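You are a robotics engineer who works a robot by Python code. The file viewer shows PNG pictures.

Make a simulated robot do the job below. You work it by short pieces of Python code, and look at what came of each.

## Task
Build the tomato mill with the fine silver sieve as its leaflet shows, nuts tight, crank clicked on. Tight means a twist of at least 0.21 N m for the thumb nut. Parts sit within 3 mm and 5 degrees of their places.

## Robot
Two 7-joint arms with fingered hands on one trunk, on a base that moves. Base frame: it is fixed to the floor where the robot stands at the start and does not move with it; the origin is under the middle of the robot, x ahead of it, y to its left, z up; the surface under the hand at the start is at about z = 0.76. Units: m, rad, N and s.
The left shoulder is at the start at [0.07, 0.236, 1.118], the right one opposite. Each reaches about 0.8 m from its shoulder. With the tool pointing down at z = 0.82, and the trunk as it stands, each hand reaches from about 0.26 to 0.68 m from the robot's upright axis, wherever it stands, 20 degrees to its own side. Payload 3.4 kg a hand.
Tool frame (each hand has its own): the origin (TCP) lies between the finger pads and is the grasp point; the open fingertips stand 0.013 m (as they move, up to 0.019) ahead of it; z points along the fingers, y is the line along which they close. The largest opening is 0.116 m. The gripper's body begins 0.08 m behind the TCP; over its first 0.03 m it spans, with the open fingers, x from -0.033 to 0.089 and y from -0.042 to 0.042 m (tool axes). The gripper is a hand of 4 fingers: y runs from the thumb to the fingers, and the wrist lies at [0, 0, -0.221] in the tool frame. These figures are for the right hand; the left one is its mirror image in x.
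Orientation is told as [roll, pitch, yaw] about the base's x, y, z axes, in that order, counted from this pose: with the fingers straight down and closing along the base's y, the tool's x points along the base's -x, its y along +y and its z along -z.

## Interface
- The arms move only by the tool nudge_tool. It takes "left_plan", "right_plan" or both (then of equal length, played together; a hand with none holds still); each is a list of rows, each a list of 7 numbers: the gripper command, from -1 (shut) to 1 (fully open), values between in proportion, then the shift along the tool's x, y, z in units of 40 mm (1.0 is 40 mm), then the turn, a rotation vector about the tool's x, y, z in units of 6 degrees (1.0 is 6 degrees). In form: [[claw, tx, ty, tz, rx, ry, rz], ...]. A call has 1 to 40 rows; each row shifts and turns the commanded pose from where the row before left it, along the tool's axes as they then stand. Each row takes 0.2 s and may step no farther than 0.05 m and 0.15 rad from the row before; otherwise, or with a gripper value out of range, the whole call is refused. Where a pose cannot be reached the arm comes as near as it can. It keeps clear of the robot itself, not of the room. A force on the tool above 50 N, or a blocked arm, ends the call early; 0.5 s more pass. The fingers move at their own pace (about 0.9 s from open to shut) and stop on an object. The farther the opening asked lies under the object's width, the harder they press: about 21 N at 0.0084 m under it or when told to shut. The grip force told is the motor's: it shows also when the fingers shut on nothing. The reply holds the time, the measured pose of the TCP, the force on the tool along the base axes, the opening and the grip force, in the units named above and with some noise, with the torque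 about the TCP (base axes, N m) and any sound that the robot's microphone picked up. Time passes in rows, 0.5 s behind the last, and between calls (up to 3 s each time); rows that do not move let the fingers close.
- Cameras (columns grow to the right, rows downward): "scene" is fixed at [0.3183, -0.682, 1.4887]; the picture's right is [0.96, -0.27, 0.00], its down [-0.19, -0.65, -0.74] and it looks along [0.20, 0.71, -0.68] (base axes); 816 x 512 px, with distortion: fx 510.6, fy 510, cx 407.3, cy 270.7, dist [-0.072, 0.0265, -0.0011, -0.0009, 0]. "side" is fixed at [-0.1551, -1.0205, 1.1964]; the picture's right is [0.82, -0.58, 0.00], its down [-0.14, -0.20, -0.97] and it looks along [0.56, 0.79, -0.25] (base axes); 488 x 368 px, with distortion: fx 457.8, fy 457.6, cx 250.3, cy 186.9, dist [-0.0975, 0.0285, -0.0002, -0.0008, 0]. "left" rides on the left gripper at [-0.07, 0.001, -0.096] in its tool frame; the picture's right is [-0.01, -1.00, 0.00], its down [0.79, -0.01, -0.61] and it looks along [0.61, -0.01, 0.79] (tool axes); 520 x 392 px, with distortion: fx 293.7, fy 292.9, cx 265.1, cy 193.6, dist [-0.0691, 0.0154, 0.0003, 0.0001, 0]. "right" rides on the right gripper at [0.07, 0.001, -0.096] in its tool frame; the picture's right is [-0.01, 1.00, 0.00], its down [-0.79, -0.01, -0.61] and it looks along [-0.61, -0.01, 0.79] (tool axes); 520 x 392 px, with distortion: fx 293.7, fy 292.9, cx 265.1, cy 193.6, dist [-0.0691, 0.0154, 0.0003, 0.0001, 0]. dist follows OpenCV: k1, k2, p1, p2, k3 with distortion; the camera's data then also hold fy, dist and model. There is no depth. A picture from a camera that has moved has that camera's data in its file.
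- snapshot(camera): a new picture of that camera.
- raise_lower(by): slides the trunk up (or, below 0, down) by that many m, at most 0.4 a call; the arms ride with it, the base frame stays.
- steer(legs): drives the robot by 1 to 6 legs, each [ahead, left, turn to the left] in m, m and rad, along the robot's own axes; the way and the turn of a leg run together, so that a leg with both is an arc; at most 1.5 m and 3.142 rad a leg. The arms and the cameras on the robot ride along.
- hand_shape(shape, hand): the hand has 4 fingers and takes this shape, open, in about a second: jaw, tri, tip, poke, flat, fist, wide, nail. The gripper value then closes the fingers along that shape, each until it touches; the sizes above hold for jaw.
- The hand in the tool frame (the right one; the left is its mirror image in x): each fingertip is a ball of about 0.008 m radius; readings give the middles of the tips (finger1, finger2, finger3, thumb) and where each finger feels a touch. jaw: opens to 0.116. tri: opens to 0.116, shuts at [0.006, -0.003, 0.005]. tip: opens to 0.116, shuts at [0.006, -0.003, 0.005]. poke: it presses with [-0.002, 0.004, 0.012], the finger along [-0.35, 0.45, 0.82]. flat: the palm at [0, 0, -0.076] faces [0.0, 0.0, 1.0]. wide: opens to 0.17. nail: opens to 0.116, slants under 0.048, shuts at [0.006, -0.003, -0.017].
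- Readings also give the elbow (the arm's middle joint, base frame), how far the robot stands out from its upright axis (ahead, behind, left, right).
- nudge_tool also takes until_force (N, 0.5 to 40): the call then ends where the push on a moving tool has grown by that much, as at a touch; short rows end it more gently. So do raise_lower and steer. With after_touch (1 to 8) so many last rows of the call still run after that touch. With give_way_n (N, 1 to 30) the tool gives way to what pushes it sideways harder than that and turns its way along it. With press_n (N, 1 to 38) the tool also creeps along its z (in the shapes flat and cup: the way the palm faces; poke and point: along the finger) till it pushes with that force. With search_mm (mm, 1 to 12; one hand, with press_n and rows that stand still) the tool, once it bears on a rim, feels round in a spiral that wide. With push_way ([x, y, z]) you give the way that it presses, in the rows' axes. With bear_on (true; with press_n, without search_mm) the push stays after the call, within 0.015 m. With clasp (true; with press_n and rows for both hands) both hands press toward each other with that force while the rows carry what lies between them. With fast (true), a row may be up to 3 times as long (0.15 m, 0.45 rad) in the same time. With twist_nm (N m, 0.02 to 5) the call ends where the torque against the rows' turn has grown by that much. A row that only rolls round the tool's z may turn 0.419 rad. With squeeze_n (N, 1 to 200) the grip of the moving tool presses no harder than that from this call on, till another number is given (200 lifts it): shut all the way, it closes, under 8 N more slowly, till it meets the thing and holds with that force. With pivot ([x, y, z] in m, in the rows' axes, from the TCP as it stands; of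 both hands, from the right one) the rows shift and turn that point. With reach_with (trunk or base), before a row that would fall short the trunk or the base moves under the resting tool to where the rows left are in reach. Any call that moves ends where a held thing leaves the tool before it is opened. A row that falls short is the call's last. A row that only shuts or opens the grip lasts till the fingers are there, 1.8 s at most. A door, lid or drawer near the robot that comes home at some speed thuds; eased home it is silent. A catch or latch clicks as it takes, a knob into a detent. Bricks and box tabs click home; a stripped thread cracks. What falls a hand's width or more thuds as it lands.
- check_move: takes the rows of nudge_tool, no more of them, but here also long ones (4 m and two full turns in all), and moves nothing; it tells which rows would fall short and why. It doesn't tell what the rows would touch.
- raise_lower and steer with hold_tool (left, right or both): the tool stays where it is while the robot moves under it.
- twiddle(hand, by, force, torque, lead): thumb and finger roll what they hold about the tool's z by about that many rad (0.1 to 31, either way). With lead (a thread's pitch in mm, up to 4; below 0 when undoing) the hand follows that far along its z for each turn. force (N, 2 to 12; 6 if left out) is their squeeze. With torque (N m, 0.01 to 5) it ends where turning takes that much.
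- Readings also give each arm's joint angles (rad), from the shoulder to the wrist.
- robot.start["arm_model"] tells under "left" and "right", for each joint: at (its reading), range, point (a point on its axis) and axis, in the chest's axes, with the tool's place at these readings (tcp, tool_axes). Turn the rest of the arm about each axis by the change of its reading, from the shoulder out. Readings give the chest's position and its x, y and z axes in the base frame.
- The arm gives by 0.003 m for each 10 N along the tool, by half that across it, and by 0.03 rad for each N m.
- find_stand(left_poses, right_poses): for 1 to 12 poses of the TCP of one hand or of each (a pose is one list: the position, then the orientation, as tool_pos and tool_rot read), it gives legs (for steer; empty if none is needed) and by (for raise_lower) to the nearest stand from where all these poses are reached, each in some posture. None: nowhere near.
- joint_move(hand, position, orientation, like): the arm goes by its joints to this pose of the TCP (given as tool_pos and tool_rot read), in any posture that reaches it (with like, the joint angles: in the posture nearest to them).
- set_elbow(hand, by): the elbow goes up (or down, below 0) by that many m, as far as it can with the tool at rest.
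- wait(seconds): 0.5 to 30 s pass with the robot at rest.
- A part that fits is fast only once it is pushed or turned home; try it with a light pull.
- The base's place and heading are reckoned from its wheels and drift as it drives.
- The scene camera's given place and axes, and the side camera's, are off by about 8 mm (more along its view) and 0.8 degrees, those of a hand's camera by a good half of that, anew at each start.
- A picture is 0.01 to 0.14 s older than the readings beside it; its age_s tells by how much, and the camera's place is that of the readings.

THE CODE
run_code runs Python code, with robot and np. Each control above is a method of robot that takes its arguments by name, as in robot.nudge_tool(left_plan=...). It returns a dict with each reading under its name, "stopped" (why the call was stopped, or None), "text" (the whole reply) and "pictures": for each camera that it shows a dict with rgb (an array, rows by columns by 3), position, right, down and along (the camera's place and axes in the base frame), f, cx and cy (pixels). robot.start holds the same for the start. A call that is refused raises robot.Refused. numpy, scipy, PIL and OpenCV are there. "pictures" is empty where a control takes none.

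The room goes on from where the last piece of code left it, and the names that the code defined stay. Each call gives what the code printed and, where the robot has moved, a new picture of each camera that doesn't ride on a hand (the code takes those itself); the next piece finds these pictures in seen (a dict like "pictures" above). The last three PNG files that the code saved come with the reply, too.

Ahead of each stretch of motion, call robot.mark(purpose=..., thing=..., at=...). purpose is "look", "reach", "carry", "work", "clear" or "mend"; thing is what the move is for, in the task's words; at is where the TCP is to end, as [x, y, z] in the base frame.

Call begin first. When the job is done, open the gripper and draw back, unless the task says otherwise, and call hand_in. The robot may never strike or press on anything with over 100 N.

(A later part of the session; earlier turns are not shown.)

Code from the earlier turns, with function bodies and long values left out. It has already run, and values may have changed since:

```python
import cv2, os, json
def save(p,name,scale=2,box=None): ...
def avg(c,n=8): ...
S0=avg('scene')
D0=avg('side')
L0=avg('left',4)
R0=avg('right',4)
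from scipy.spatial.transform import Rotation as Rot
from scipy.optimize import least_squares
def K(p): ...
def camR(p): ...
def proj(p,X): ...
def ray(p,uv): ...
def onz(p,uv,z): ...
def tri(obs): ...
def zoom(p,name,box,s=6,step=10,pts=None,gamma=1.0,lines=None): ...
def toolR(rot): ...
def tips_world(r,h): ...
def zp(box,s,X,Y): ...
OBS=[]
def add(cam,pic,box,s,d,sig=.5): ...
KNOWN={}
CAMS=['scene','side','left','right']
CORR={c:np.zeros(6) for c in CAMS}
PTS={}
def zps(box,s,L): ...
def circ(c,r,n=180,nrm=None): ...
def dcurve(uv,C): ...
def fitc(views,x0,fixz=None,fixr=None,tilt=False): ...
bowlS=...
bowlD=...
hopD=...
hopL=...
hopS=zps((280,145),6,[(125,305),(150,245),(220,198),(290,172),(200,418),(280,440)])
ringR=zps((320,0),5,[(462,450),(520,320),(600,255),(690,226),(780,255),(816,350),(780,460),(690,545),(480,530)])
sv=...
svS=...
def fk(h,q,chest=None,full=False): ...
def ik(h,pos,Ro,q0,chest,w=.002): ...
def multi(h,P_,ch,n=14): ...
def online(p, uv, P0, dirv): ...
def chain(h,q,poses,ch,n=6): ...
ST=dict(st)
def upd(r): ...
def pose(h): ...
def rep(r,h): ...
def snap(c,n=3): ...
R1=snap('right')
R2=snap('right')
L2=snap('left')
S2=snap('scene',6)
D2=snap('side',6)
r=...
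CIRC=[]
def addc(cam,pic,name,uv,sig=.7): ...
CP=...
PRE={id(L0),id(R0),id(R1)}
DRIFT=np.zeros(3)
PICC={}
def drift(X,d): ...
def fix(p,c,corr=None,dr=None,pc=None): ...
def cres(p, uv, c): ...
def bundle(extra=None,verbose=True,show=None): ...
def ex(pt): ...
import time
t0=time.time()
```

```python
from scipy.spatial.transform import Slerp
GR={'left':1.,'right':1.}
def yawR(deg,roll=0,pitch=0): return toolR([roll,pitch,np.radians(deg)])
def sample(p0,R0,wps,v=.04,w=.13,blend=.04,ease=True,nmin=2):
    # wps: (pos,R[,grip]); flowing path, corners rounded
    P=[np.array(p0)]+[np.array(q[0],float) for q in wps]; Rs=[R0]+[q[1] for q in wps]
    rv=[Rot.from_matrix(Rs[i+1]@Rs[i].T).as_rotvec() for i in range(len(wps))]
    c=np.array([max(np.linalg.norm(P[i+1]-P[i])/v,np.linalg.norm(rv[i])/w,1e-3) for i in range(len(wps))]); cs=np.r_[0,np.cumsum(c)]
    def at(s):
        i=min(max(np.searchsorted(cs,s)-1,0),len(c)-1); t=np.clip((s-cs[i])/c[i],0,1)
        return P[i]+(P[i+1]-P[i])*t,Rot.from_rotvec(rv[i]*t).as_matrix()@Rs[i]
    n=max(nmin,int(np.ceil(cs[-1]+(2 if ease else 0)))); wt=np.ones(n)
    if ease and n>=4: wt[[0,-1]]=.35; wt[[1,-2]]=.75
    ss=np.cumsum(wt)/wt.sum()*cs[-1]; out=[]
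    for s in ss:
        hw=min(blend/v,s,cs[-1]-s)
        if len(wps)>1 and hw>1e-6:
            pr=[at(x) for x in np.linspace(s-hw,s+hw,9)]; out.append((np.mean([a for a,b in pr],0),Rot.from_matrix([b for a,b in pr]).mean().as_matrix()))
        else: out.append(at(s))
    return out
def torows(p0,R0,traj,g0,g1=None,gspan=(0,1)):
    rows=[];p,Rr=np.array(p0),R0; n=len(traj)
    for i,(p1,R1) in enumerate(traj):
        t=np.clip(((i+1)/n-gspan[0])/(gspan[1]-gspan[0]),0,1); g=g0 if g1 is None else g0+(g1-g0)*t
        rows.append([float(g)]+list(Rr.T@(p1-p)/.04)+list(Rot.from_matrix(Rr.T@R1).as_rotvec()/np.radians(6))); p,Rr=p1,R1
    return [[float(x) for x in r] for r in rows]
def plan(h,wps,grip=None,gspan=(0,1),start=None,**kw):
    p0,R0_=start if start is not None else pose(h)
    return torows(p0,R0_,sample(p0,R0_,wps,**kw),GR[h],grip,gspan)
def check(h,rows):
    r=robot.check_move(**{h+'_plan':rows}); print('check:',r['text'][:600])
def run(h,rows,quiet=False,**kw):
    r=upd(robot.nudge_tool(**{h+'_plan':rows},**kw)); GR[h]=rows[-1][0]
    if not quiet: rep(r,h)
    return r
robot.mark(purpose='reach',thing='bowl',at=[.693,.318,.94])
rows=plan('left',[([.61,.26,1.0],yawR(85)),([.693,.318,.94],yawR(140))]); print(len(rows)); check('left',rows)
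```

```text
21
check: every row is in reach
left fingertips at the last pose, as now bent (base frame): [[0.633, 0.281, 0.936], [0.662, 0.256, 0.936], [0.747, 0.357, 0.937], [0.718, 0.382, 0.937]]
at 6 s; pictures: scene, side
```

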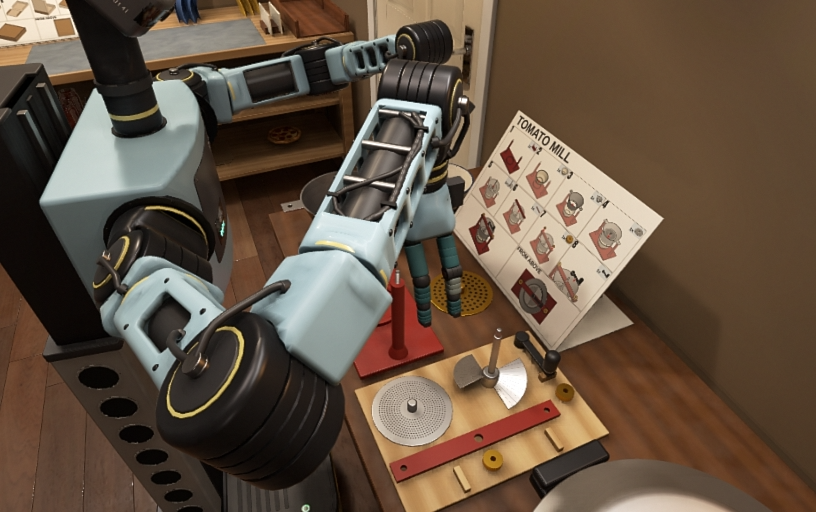

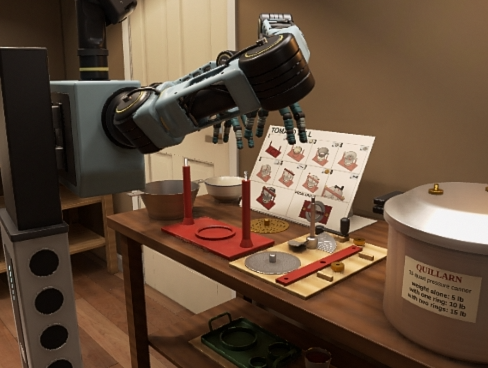

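```python
r=run('left',rows)
r=upd(robot.hand_shape(shape='wide',hand='left')); rep(r,'left'); print(r['left_fingertips'])
L3=snap('left'); save(L3,'a.png',2.5); ST3=dict(ST)
zoom(snap('side'),'b.png',(120,60,330,240),5,0)
```

```text
t 11.3 stopped: None
   tool_pos [0.6917, 0.3197, 0.9416]
   tool_rot [0.001, 0.004, 2.444]
   contact_force [0.0, 0.0, -0.2]
   ft_torque [0.02, 0.0, -0.01]
   opening 0.1158
   gripper_force 0.1
   joint angles [1.627, 0.721, -1.51, 1.063, -1.58, 1.672, 1.218]
  + left joints allow a turn about the tool's z of [4.189, -1.745]
t 12.2 stopped: None
   tool_pos [0.6908, 0.3195, 0.9416]
   tool_rot [-0.001, 0.004, 2.444]
   contact_force [0.8, 0.4, 0.3]
   ft_torque [0.0, -0.02, -0.03]
   opening 0.1698
   gripper_force 0.0
   joint angles [1.625, 0.726, -1.51, 1.073, -1.581, 1.67, 1.222]
[[-0.0191, 0.094, -0.0128], [0.0188, 0.0941, -0.0117], [0.0189, -0.0942, -0.0131], [-0.0195, -0.0948, -0.014]]
at 12 s; pictures: scene, side, a.png, b.png
```

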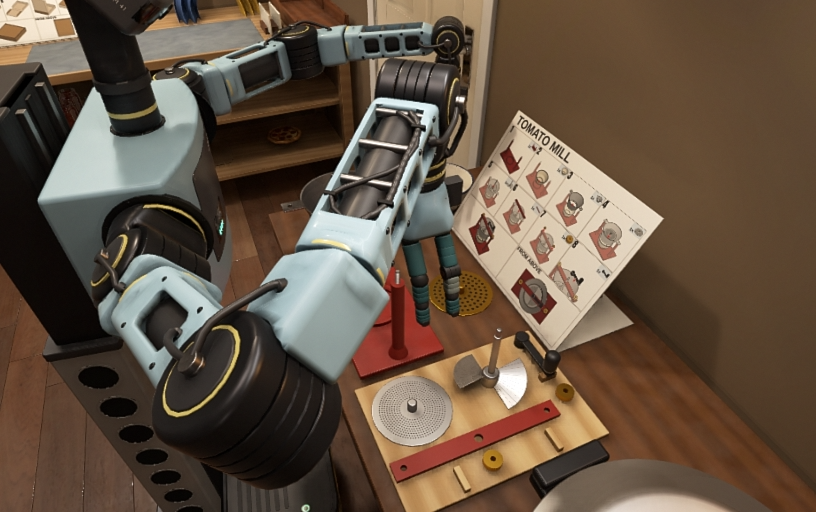

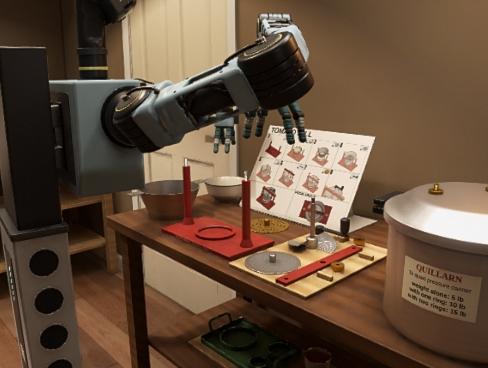

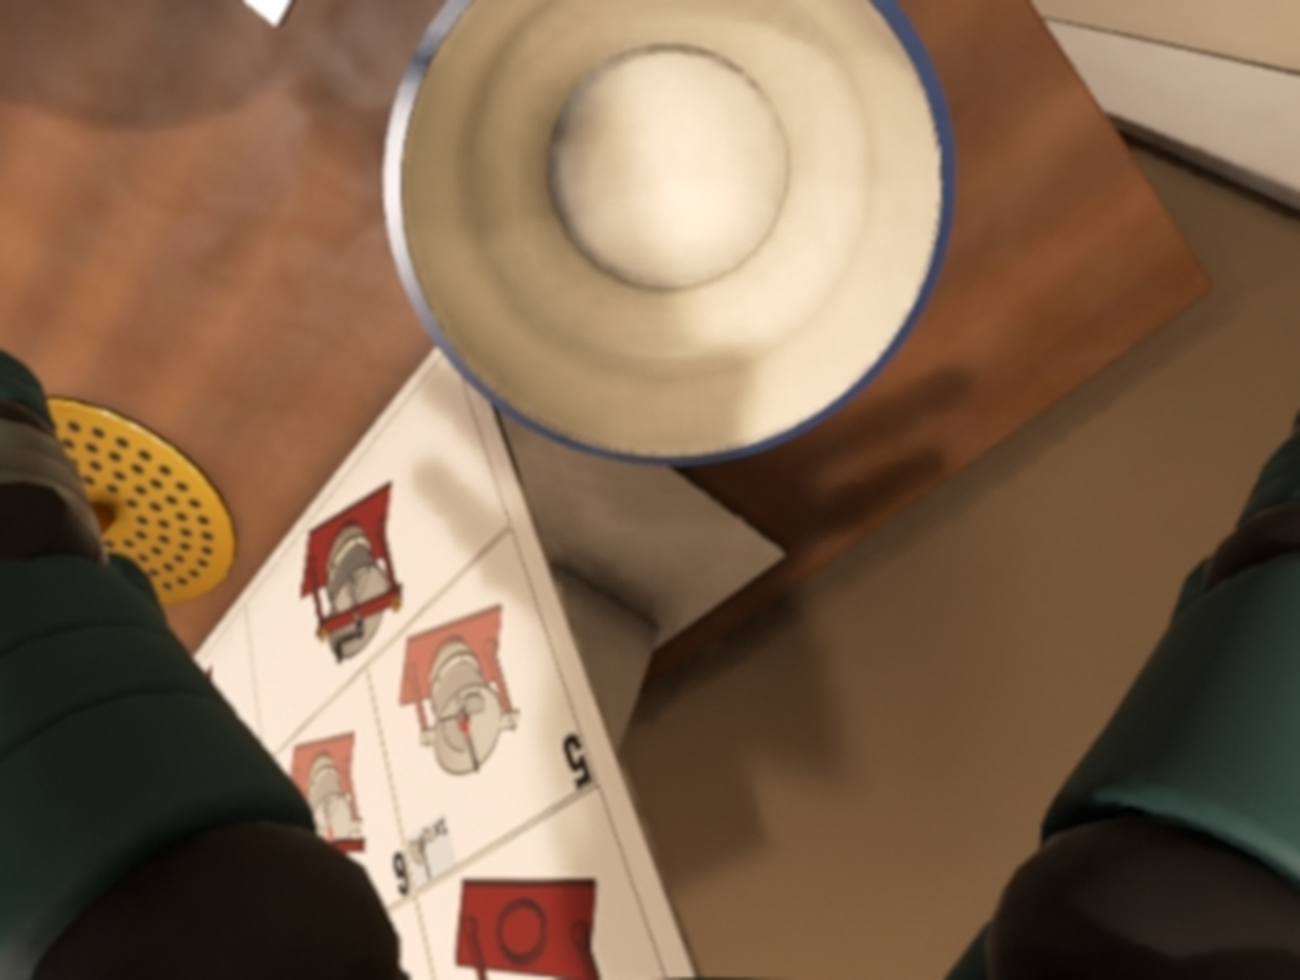

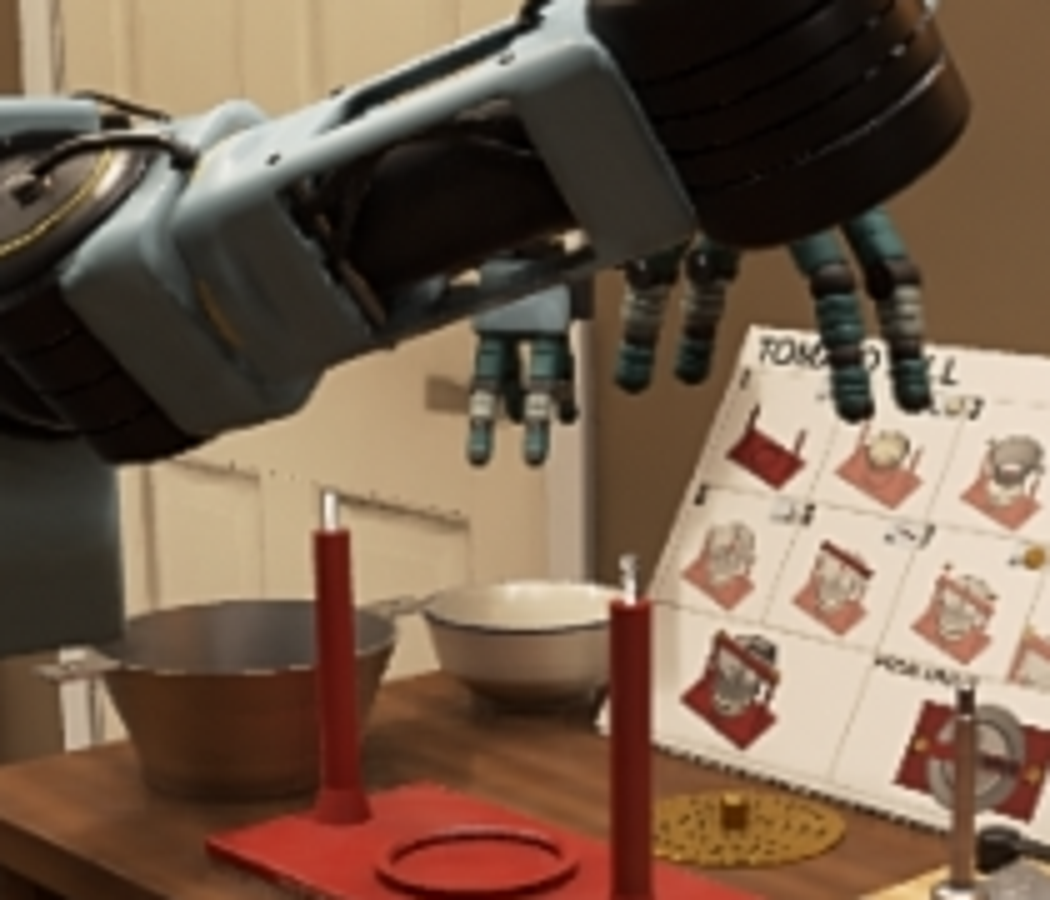

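```python
bl=zps((0,0),2.5,[(455,5),(412,85),(392,190),(410,285),(450,355),(520,416),(600,450),(680,461),(770,440),(860,380),(920,290),(948,180),(930,80),(888,5)])
print(fitc([(fix(L3,'left'),bl)],CP['bowl'],fixz=.8287), fitc([(fix(L3,'left'),bl)],CP['bowl'],fixr=.0774))
addc('left',L3,'bowl',bl)
bundle(ex,show=['sL','sR'])
L=fix(L3,'left')
print('ear corner',onz(L,zps((0,0),2.5,[(276,26),(245,2),(293,2)]),.8498))
print('bowl floor',fitc([(L,zps((0,0),2.5,[(552,170),(590,80),(670,45),(755,80),(790,165),(755,255),(670,290),(585,255)]))],[.69,.318,.765,.04],fixz=.765))
print('ear L2',onz(fix(L2,'left'),zps((0,0),2.5,[(6,87),(80,218),(0,152)]),.8498))
zoom(S2,'a.png',(270,160,350,230),12,10,gamma=.7)
```

```text
(array([0.6941, 0.3176, 0.8287, 0.0765]), np.float64(0.65)) (array([0.6947, 0.3172, 0.8264, 0.0774]), np.float64(0.65))
scene [-0.0075 -0.0008  0.011   0.0074 -0.0023  0.0016]
side [-0.0065 -0.0043 -0.0058  0.0003 -0.0018 -0.0041]
left [ 0.0012 -0.0054 -0.0066 -0.0014 -0.0002  0.006 ]
right [-0.003   0.0035 -0.0112  0.0039 -0.002   0.0041]
drift [ 0.0016 -0.0003 -0.0012]
sL [0.436  0.1222 0.9678]
sR [ 0.4693 -0.1262  0.9677]
bowl [0.6943 0.3179 0.8277 0.0769]
hoprim [0.4527 0.282  0.8494 0.0976]
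ringtop [ 0.4527 -0.0021  0.7788  0.049 ]
sieve [ 0.4621 -0.2431  0.7712  0.0655]
big [('right', 'ringtop', [1.2]), ('scene', 'tip6', [0.9, -1.0]), ('right', 'ch', [-0.1, 1.0]), ('left', 'sp', [1.2, -0.1])]
ear corner [[0.5967 0.287  0.8498]
 [0.5896 0.2858 0.8498]
 [0.5965 0.2936 0.8498]]
bowl floor (array([0.6955, 0.3186, 0.765 , 0.0417]), np.float64(0.22))
ear L2 [[0.5951 0.2835 0.8498]
 [0.5533 0.2783 0.8498]
 [0.5758 0.2959 0.8498]]
at 12 s; pictures: a.png
```

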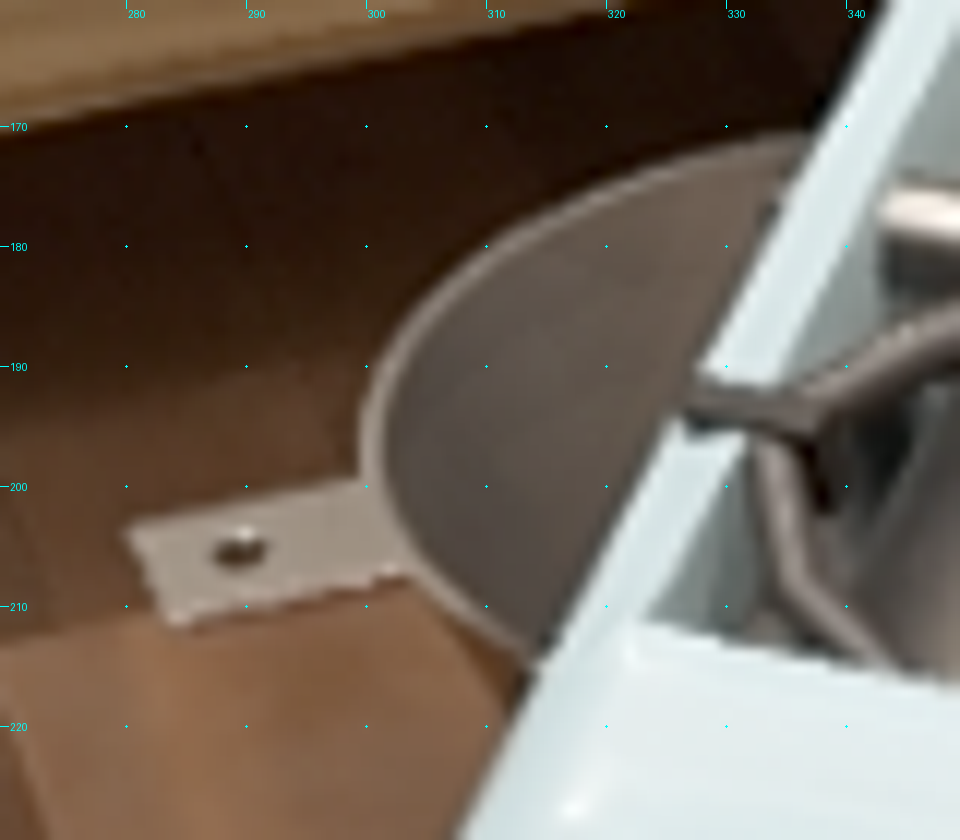

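```python
robot.mark(purpose='reach',thing='bowl',at=[.6945,.318,.806])
r=run('left',plan('left',[([.6945,.318,.86],yawR(140)),([.6945,.318,.806],yawR(140))],v=.025))
L4=snap('left')
r=run('left',[[-1,0,0,0,0,0,0]],squeeze_n=14); print(r['text'][:900])
L5=snap('left'); save(L4,'a.png',1.5); save(L5,'b.png',1.5); zoom(snap('side'),'c.png',(170,120,290,230),8,0)
```

```text
t 15.3 stopped: None
   tool_pos [0.6926, 0.3164, 0.8058]
   tool_rot [0.0, -0.001, 2.443]
   contact_force [0.0, 0.1, -0.1]
   ft_torque [-0.03, 0.01, 0.04]
   opening 0.1662
   gripper_force 0.1
   joint angles [1.393, 0.677, -1.555, 0.995, -1.635, 1.412, 1.196]
  + left joints allow a turn about the tool's z of [4.189, -1.745]
t 20.9 stopped: None
   tool_pos [0.6926, 0.3162, 0.8059]
   tool_rot [0.0, -0.001, 2.443]
   contact_force [-0.5, -0.4, -0.3]
   ft_torque [0.02, 0.01, -0.01]
   opening 0.0169
   gripper_force 0.1
   joint angles [1.393, 0.677, -1.555, 0.995, -1.635, 1.412, 1.194]
  + left_mean force [-0.04, 0.04, -0.07]
  + left_touch [None, [0.019, 0.0162, 0.0029], None, None]
  + right_mean force [0.01, 0.09, -0.04]
  + left joints allow a turn about the tool's z of [4.189, -1.745]
clock: 20.9
left_tool_pos: [0.6926, 0.3162, 0.8059]
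left_tool_rot: [0.0, -0.001, 2.443]
left_contact_force: [-0.5, -0.4, -0.3]
left_mean force: [-0.04, 0.04, -0.07]
left_ft_torque: [0.02, 0.01, -0.01]
left_opening: 0.0169
left_gripper_force: 0.1
left_shape: wide
left_fingertips: [[-0.0189, 0.0203, 0.005], [0.0185, 0.0216, 0.0048], [0.0193, -0.0178, 0.0047], [-0.0195, -0.0147, 0.0043]]
left_touch: [-, [0.019, 0.0162, 0.0029], -, -]
left_joint angles: [1.393, 0.677, -1.555, 0.995, -1.635, 1.412, 1.194]
left_elbow: [0.3993, 0.3839, 1.0751]
right_tool_pos: [0.4595, -0.244, 1.0689]
right_tool_rot: [0.0, -0.001, 0.139]
right_contact_force: [0.1, -0.4, 0.4]
right_mean force: [0.01, 0.09, -0.04]
right_ft_torque: [0.0, 0.02, 0.02]
right_opening: 0.1157
right_gripper_force: 0.0
right_shape: jaw
right_fingertips: [[0.0198, 0.066, 0.0051], [-0.0187, 0.066, 0.0053], [-0.019, -0.0659, 0.005], [0.0193,
at 21 s; pictures: scene, side, a.png, b.png, c.png
```

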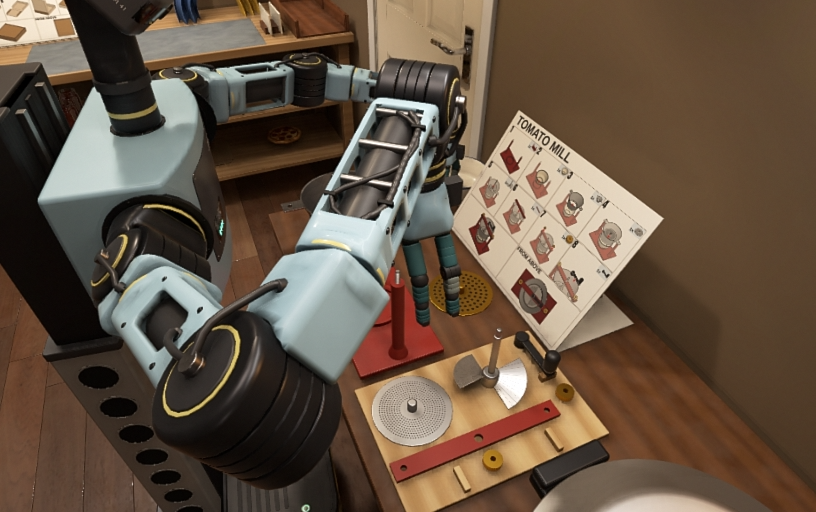

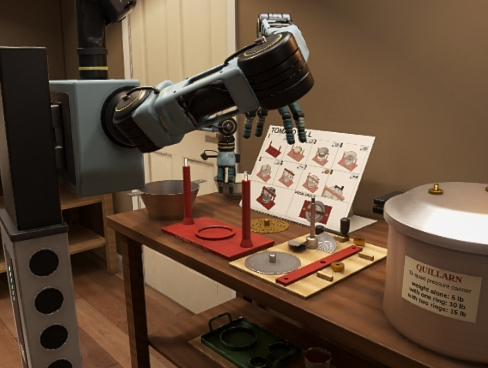

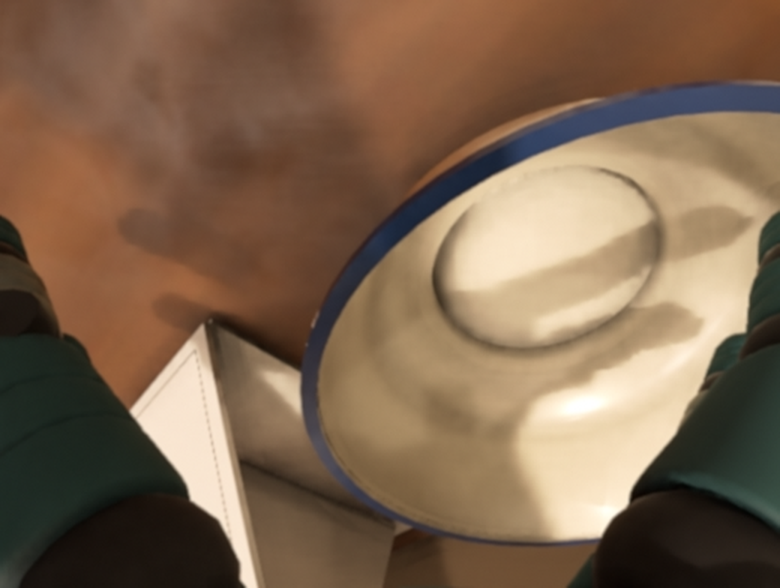

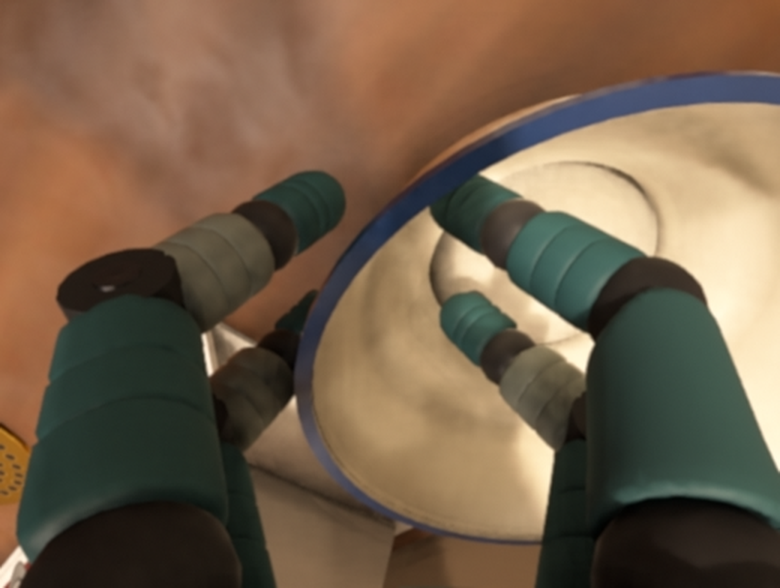

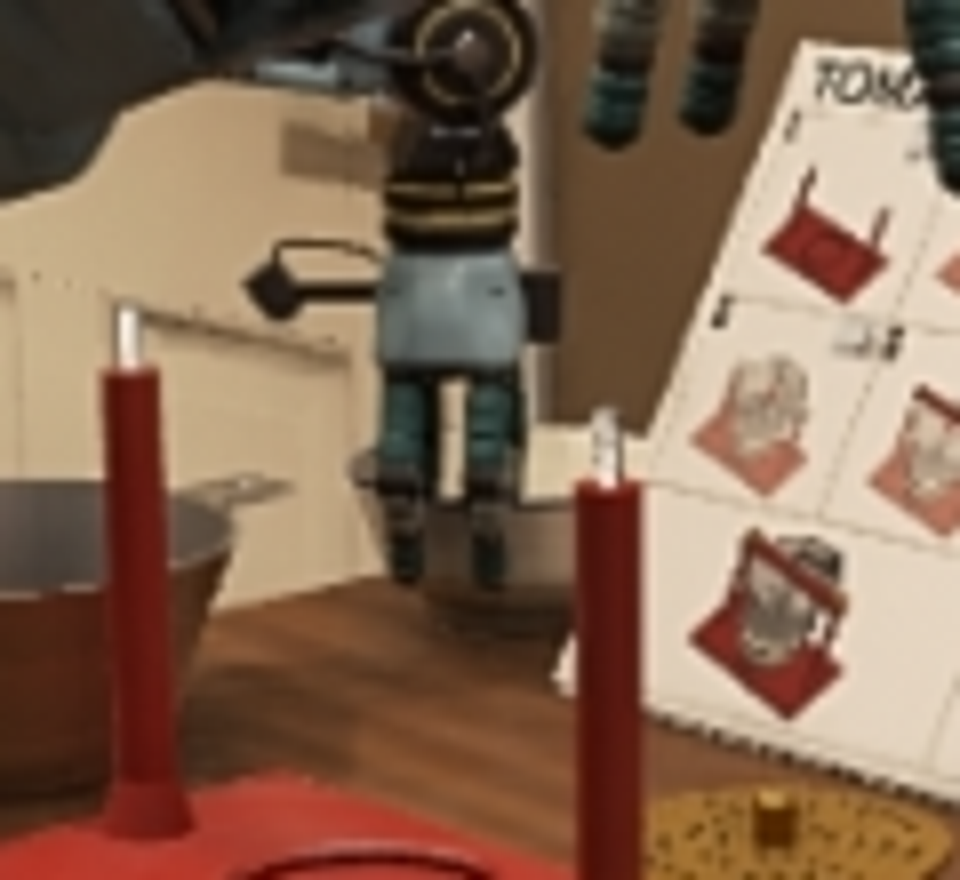

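```python
L6=snap('left'); S6=snap('scene',6); D6=snap('side',6)
save(L6,'a.png',2.5)
def diff(A,B,name,box,s):
    a=A['rgb'].astype(float);b=B['rgb'].astype(float); b*=a[box[1]:box[3],box[0]:box[2]].mean()/b[box[1]:box[3],box[0]:box[2]].mean()
    zoom(np.clip(128+2*(a-b),0,255).astype(np.uint8),name,box,s,0)
diff(D2,D6,'b.png',(110,110,400,310),4)
b4=zps((0,0),1.5,[(770,97),(680,100),(580,120),(480,165),(400,222),(340,295),(312,380),(322,440),(360,490),(430,527),(520,542),(590,540)])
b5=zps((0,0),1.5,[(770,86),(680,90),(580,112),(480,160),(400,218),(335,292),(306,380),(318,440),(358,490),(430,524),(520,540)])
for p,b in ((L4,b4),(L5,b5)):
    print(fitc([(fix(p,'left'),b)],[.73,.37,.828,.077],fixr=.0769),fitc([(fix(p,'left'),b)],[.73,.37,.828,.077],fixr=.0769,tilt=True))
```

```text
(array([0.7477, 0.3421, 0.8284, 0.0769]), np.float64(1.15)) (array([ 0.7484,  0.3416,  0.8272,  0.0769, -0.0114, -0.0187]), np.float64(0.38))
(array([0.7464, 0.3423, 0.8288, 0.0769]), np.float64(0.57)) (array([ 0.7463,  0.3423,  0.8287,  0.0769, -0.0011,  0.0038]), np.float64(0.54))
at 21 s; pictures: a.png, b.png
```

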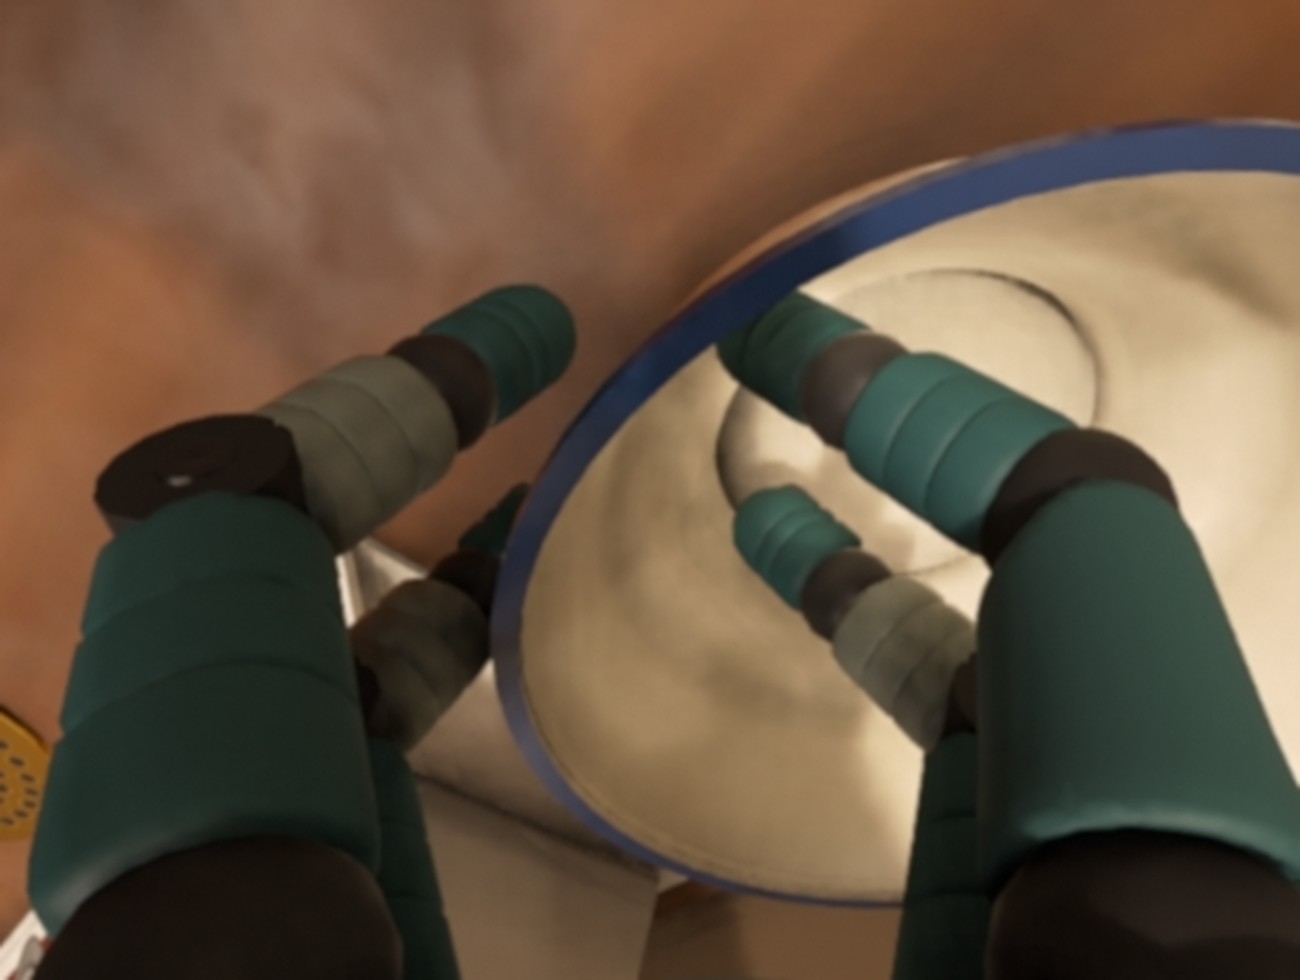

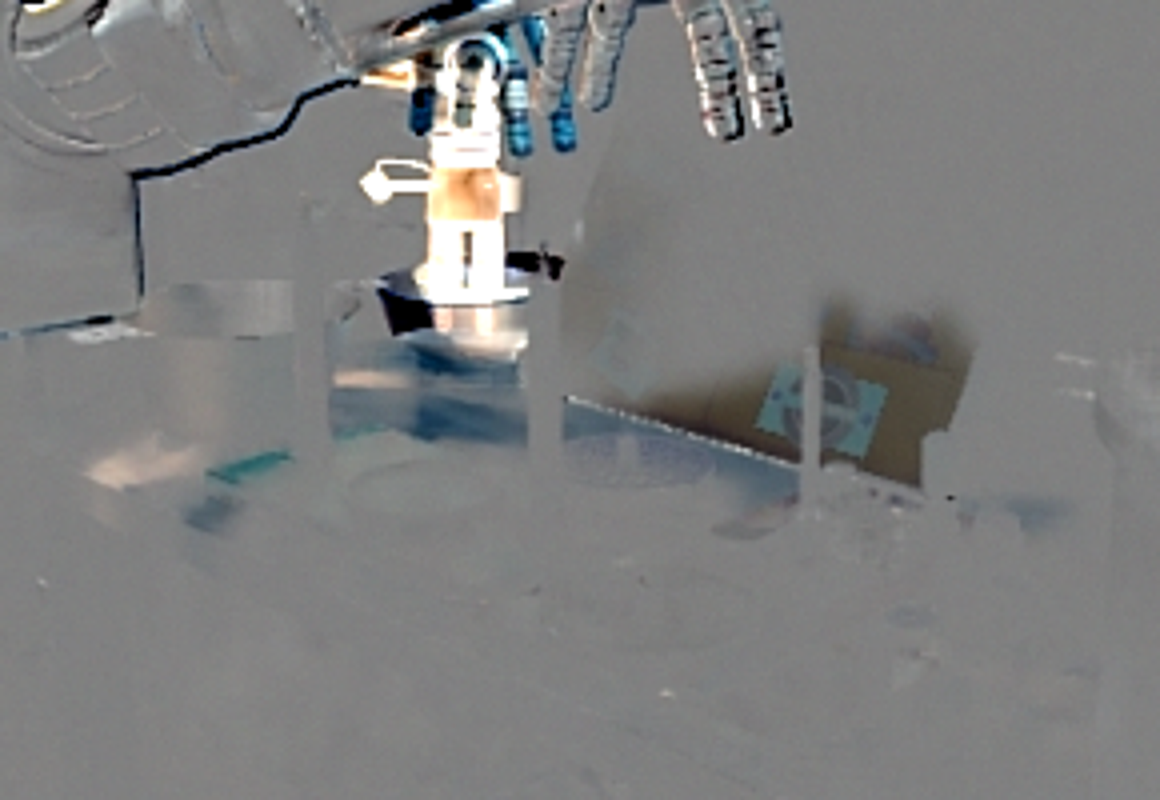

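```python
def rimR(ang,lean,flip=False):
    # left hand pinching a rim at bearing ang (deg) from the centre, wrist leaning outward; tool +y is outward
    a=np.radians(ang); u=np.array([np.cos(a),np.sin(a),0]); l=np.radians(lean)
    z=-u*np.sin(l)-np.array([0,0,np.cos(l)]); y=u*np.cos(l)-np.array([0,0,np.sin(l)])
    if flip: y=-y
    return np.c_[np.cross(y,z),y,z]
def rpy(Rm): return Rot.from_matrix(Rm@np.diag([-1.,1,-1])).as_euler('xyz')
Cb=np.array([.7463,.3423,0]); a=np.radians(206); u=np.array([np.cos(a),np.sin(a),0])
Rg=rimR(206,20); W=Cb+.0679*u+[0,0,.811]; Pg=W-.005*Rg[:,2]; print(Pg,rpy(Rg))
robot.mark(purpose='mend',thing='bowl',at=Pg.tolist())
GR['left']=-.55
rows=plan('left',[(Pg,Rg)],w=.1); check('left',rows)
r=run('left',rows); print(r['left_fingertips'],r.get('left_touch'))
L7=snap('left'); save(L7,'a.png',2)
```

```text
[0.6837 0.3118 0.8157] [-0.3491  0.      2.0246]
check: every row is in reach
left fingertips at the last pose, as now bent (base frame): [[0.66, 0.322, 0.804], [0.676, 0.288, 0.803], [0.71, 0.304, 0.817], [0.69, 0.337, 0.816]]
t 23.0 stopped: None
   tool_pos [0.6844, 0.3128, 0.8163]
   tool_rot [-0.347, -0.006, 2.02]
   contact_force [-0.1, 0.6, 0.3]
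   ft_torque [0.03, -0.05, 0.01]
   opening 0.0379
   gripper_force 0.1
   joint angles [1.445, 0.906, -1.682, 1.532, -1.974, 1.215, 1.183]
  + left joints allow a turn about the tool's z of [4.189, -1.92]
[[-0.0194, 0.0273, 0.0056], [0.0189, 0.0273, 0.0035], [0.0195, -0.0259, 0.005], [-0.0182, -0.0269, 0.0037]] None
at 23 s; pictures: scene, side, a.png
```

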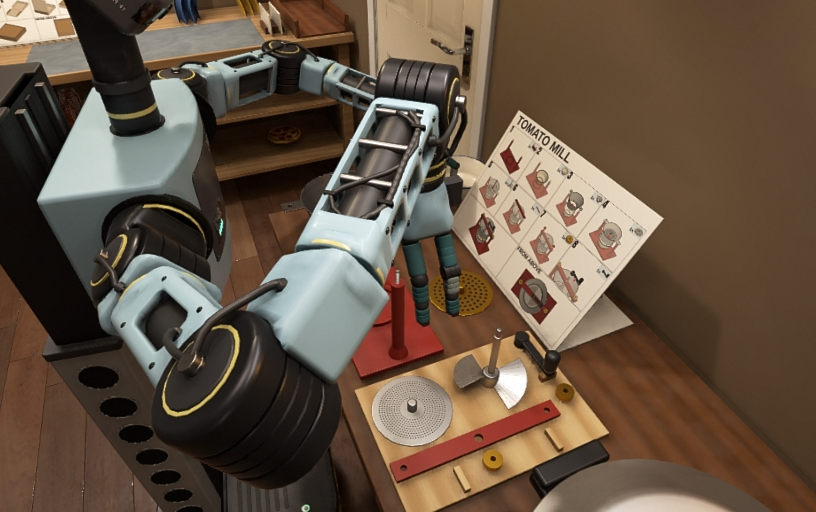

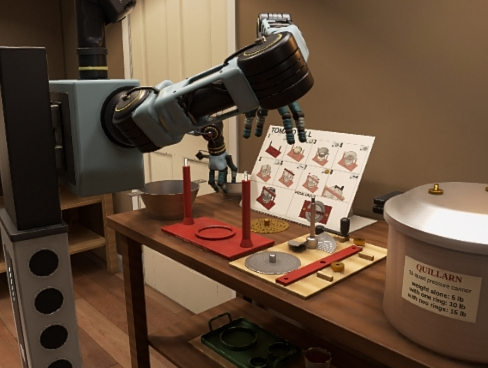

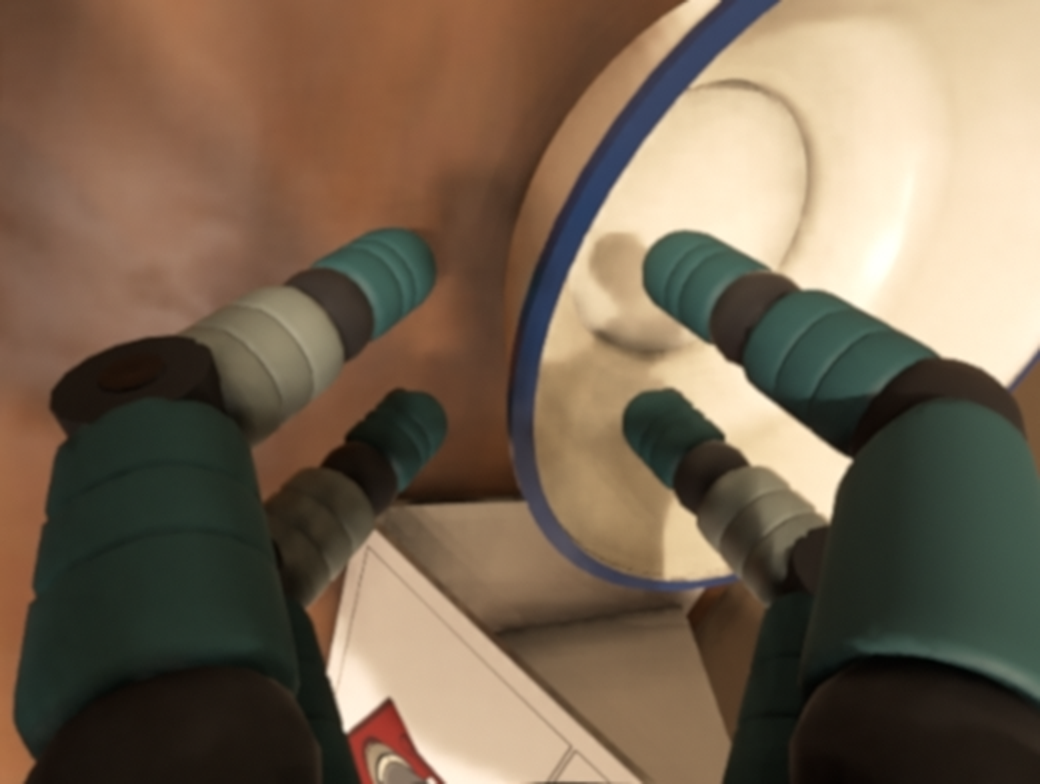

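```python
r=run('left',[[-1,0,0,0,0,0,0]]*3,squeeze_n=200); print(r['left_fingertips'])
L8=snap('left'); save(L8,'a.png',2)
```

```text
t 25.7 stopped: None
   tool_pos [0.6849, 0.3132, 0.815]
   tool_rot [-0.345, -0.006, 2.022]
   contact_force [0.3, 0.0, 0.5]
   ft_torque [-0.05, 0.03, -0.01]
   opening 0.005
   gripper_force 19.2
   joint angles [1.443, 0.906, -1.681, 1.531, -1.972, 1.213, 1.182]
  + left_mean force [0.05, -0.05, -0.03]
  + left_touch [[-0.0182, 0.0013, 0.0044], [0.017, 0.0016, 0.0027], [0.0199, -0.0009, 0.0016], [-0.0211, -0.0031, 0.004]]
  + right_mean force [-0.06, -0.15, -0.02]
  + left joints allow a turn about the tool's z of [4.189, -1.92]
[[-0.0189, 0.0072, 0.0041], [0.0192, 0.0071, 0.0013], [0.0194, -0.006, 0.0032], [-0.0175, -0.0073, 0.0022]]
at 26 s; pictures: scene, side, a.png
```

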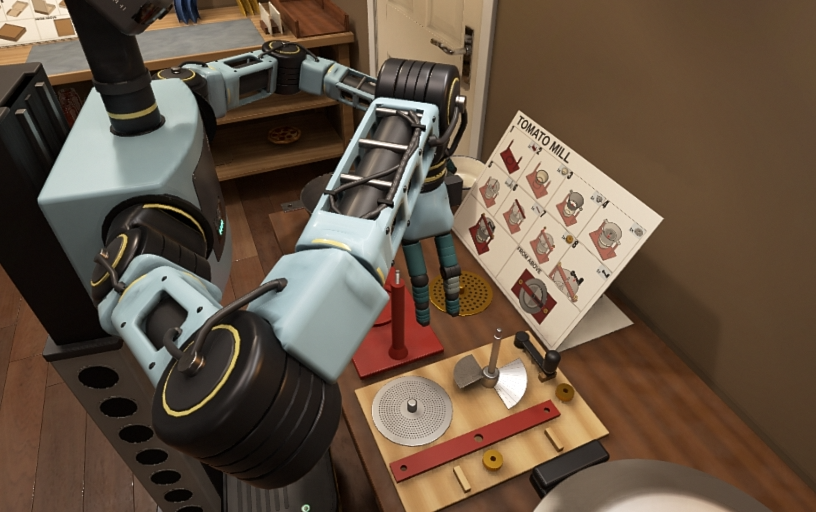

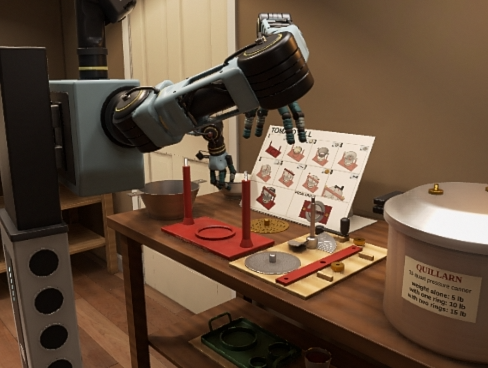

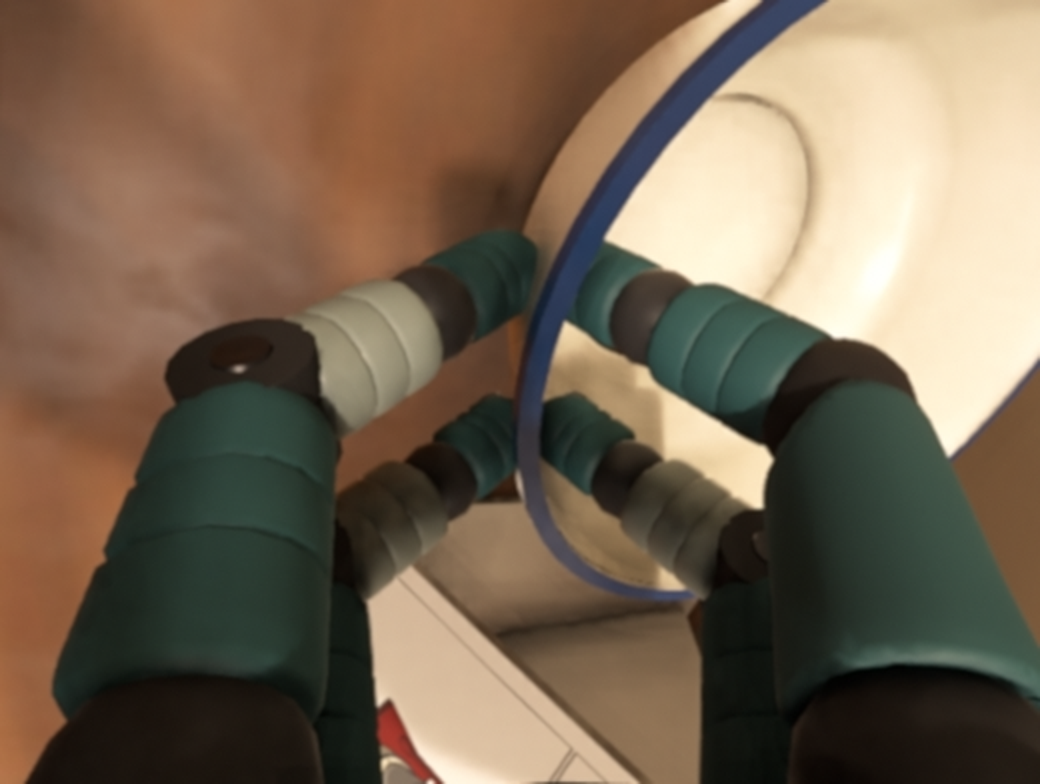

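```python
def bluerim(p):
    a=p['rgb'].astype(int); m=(a[...,2]-a[...,0]>18)&(a[...,2]-a[...,1]>12)
    m=cv2.morphologyEx(m.astype(np.uint8),cv2.MORPH_OPEN,np.ones((2,2),np.uint8)) if 0 else m.astype(np.uint8)
    dt=cv2.distanceTransform(m,cv2.DIST_L2,5); mx=cv2.dilate(dt,np.ones((3,3),np.uint8)); v,u=np.nonzero((dt>=mx)&(dt>0)&(dt>.9)); 
    return np.c_[u,v].astype(float)
def fitbowl(p,c0,name=None,n0=(0,0)):
    uv=bluerim(p); uv=uv[np.linspace(0,len(uv)-1,min(len(uv),70)).astype(int)]; q=fix(p,'left')
    f=lambda x:dcurve(uv,proj(q,circ(x[:3],.0769,nrm=x[3:5])))
    s=least_squares(f,list(c0)+list(n0),x_scale=[.001]*3+[.01]*2,loss='cauchy',f_scale=2)
    if name: zoom(p,name,(0,0,520,392),2,0,pts=proj(q,circ(s.x[:3],.0769,120,s.x[3:5])))
    return s.x,np.median(np.abs(s.fun))
print(fitbowl(L7,[.7463,.3423,.8285]),fitbowl(L8,[.7463,.3423,.8285]))
p0,R0_=pose('left')
robot.mark(purpose='carry',thing='bowl',at=(p0+[-.01,0,.03]).tolist())
r=run('left',plan('left',[(p0+[-.005,0,.03],R0_)],v=.01)+[[-1,0,0,0,0,0,0]]*2); print(r['left_fingertips'])
L9=snap('left'); print(fitbowl(L9,[.74,.3423,.85],'a.png')); zoom(snap('side'),'c.png',(170,120,290,230),8,0)
```

```text
(array([ 0.7489,  0.3416,  0.8244, -0.0415, -0.0037]), np.float64(0.25593088653981555)) (array([ 0.7507,  0.3393,  0.829 , -0.013 , -0.0073]), np.float64(0.30213742187453607))
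t 27.8 stopped: None
   tool_pos [0.6797, 0.3131, 0.8448]
   tool_rot [-0.347, -0.002, 2.022]
   contact_force [0.0, -0.1, -1.7]
   ft_torque [-0.06, 0.07, -0.02]
   opening 0.0049
   gripper_force 21.2
   joint angles [1.489, 0.942, -1.653, 1.588, -1.946, 1.278, 1.175]
  + left_mean force [0.03, 0.09, -1.53]
  + left_touch [[-0.0177, 0.0007, 0.0038], [0.0172, 0.002, 0.0025], [0.0197, -0.0022, 0.0021], [-0.0206, -0.003, 0.0022]]
  + right_mean force [0.22, -0.05, 0.14]
  + left joints allow a turn about the tool's z of [4.189, -1.92]
[[-0.019, 0.0066, 0.0041], [0.0192, 0.0071, 0.0013], [0.0194, -0.006, 0.0032], [-0.0175, -0.0073, 0.0022]]
(array([ 0.7471,  0.3425,  0.8586,  0.0002, -0.0036]), np.float64(0.2811618680806542))
at 28 s; pictures: scene, side, a.png, c.png
```

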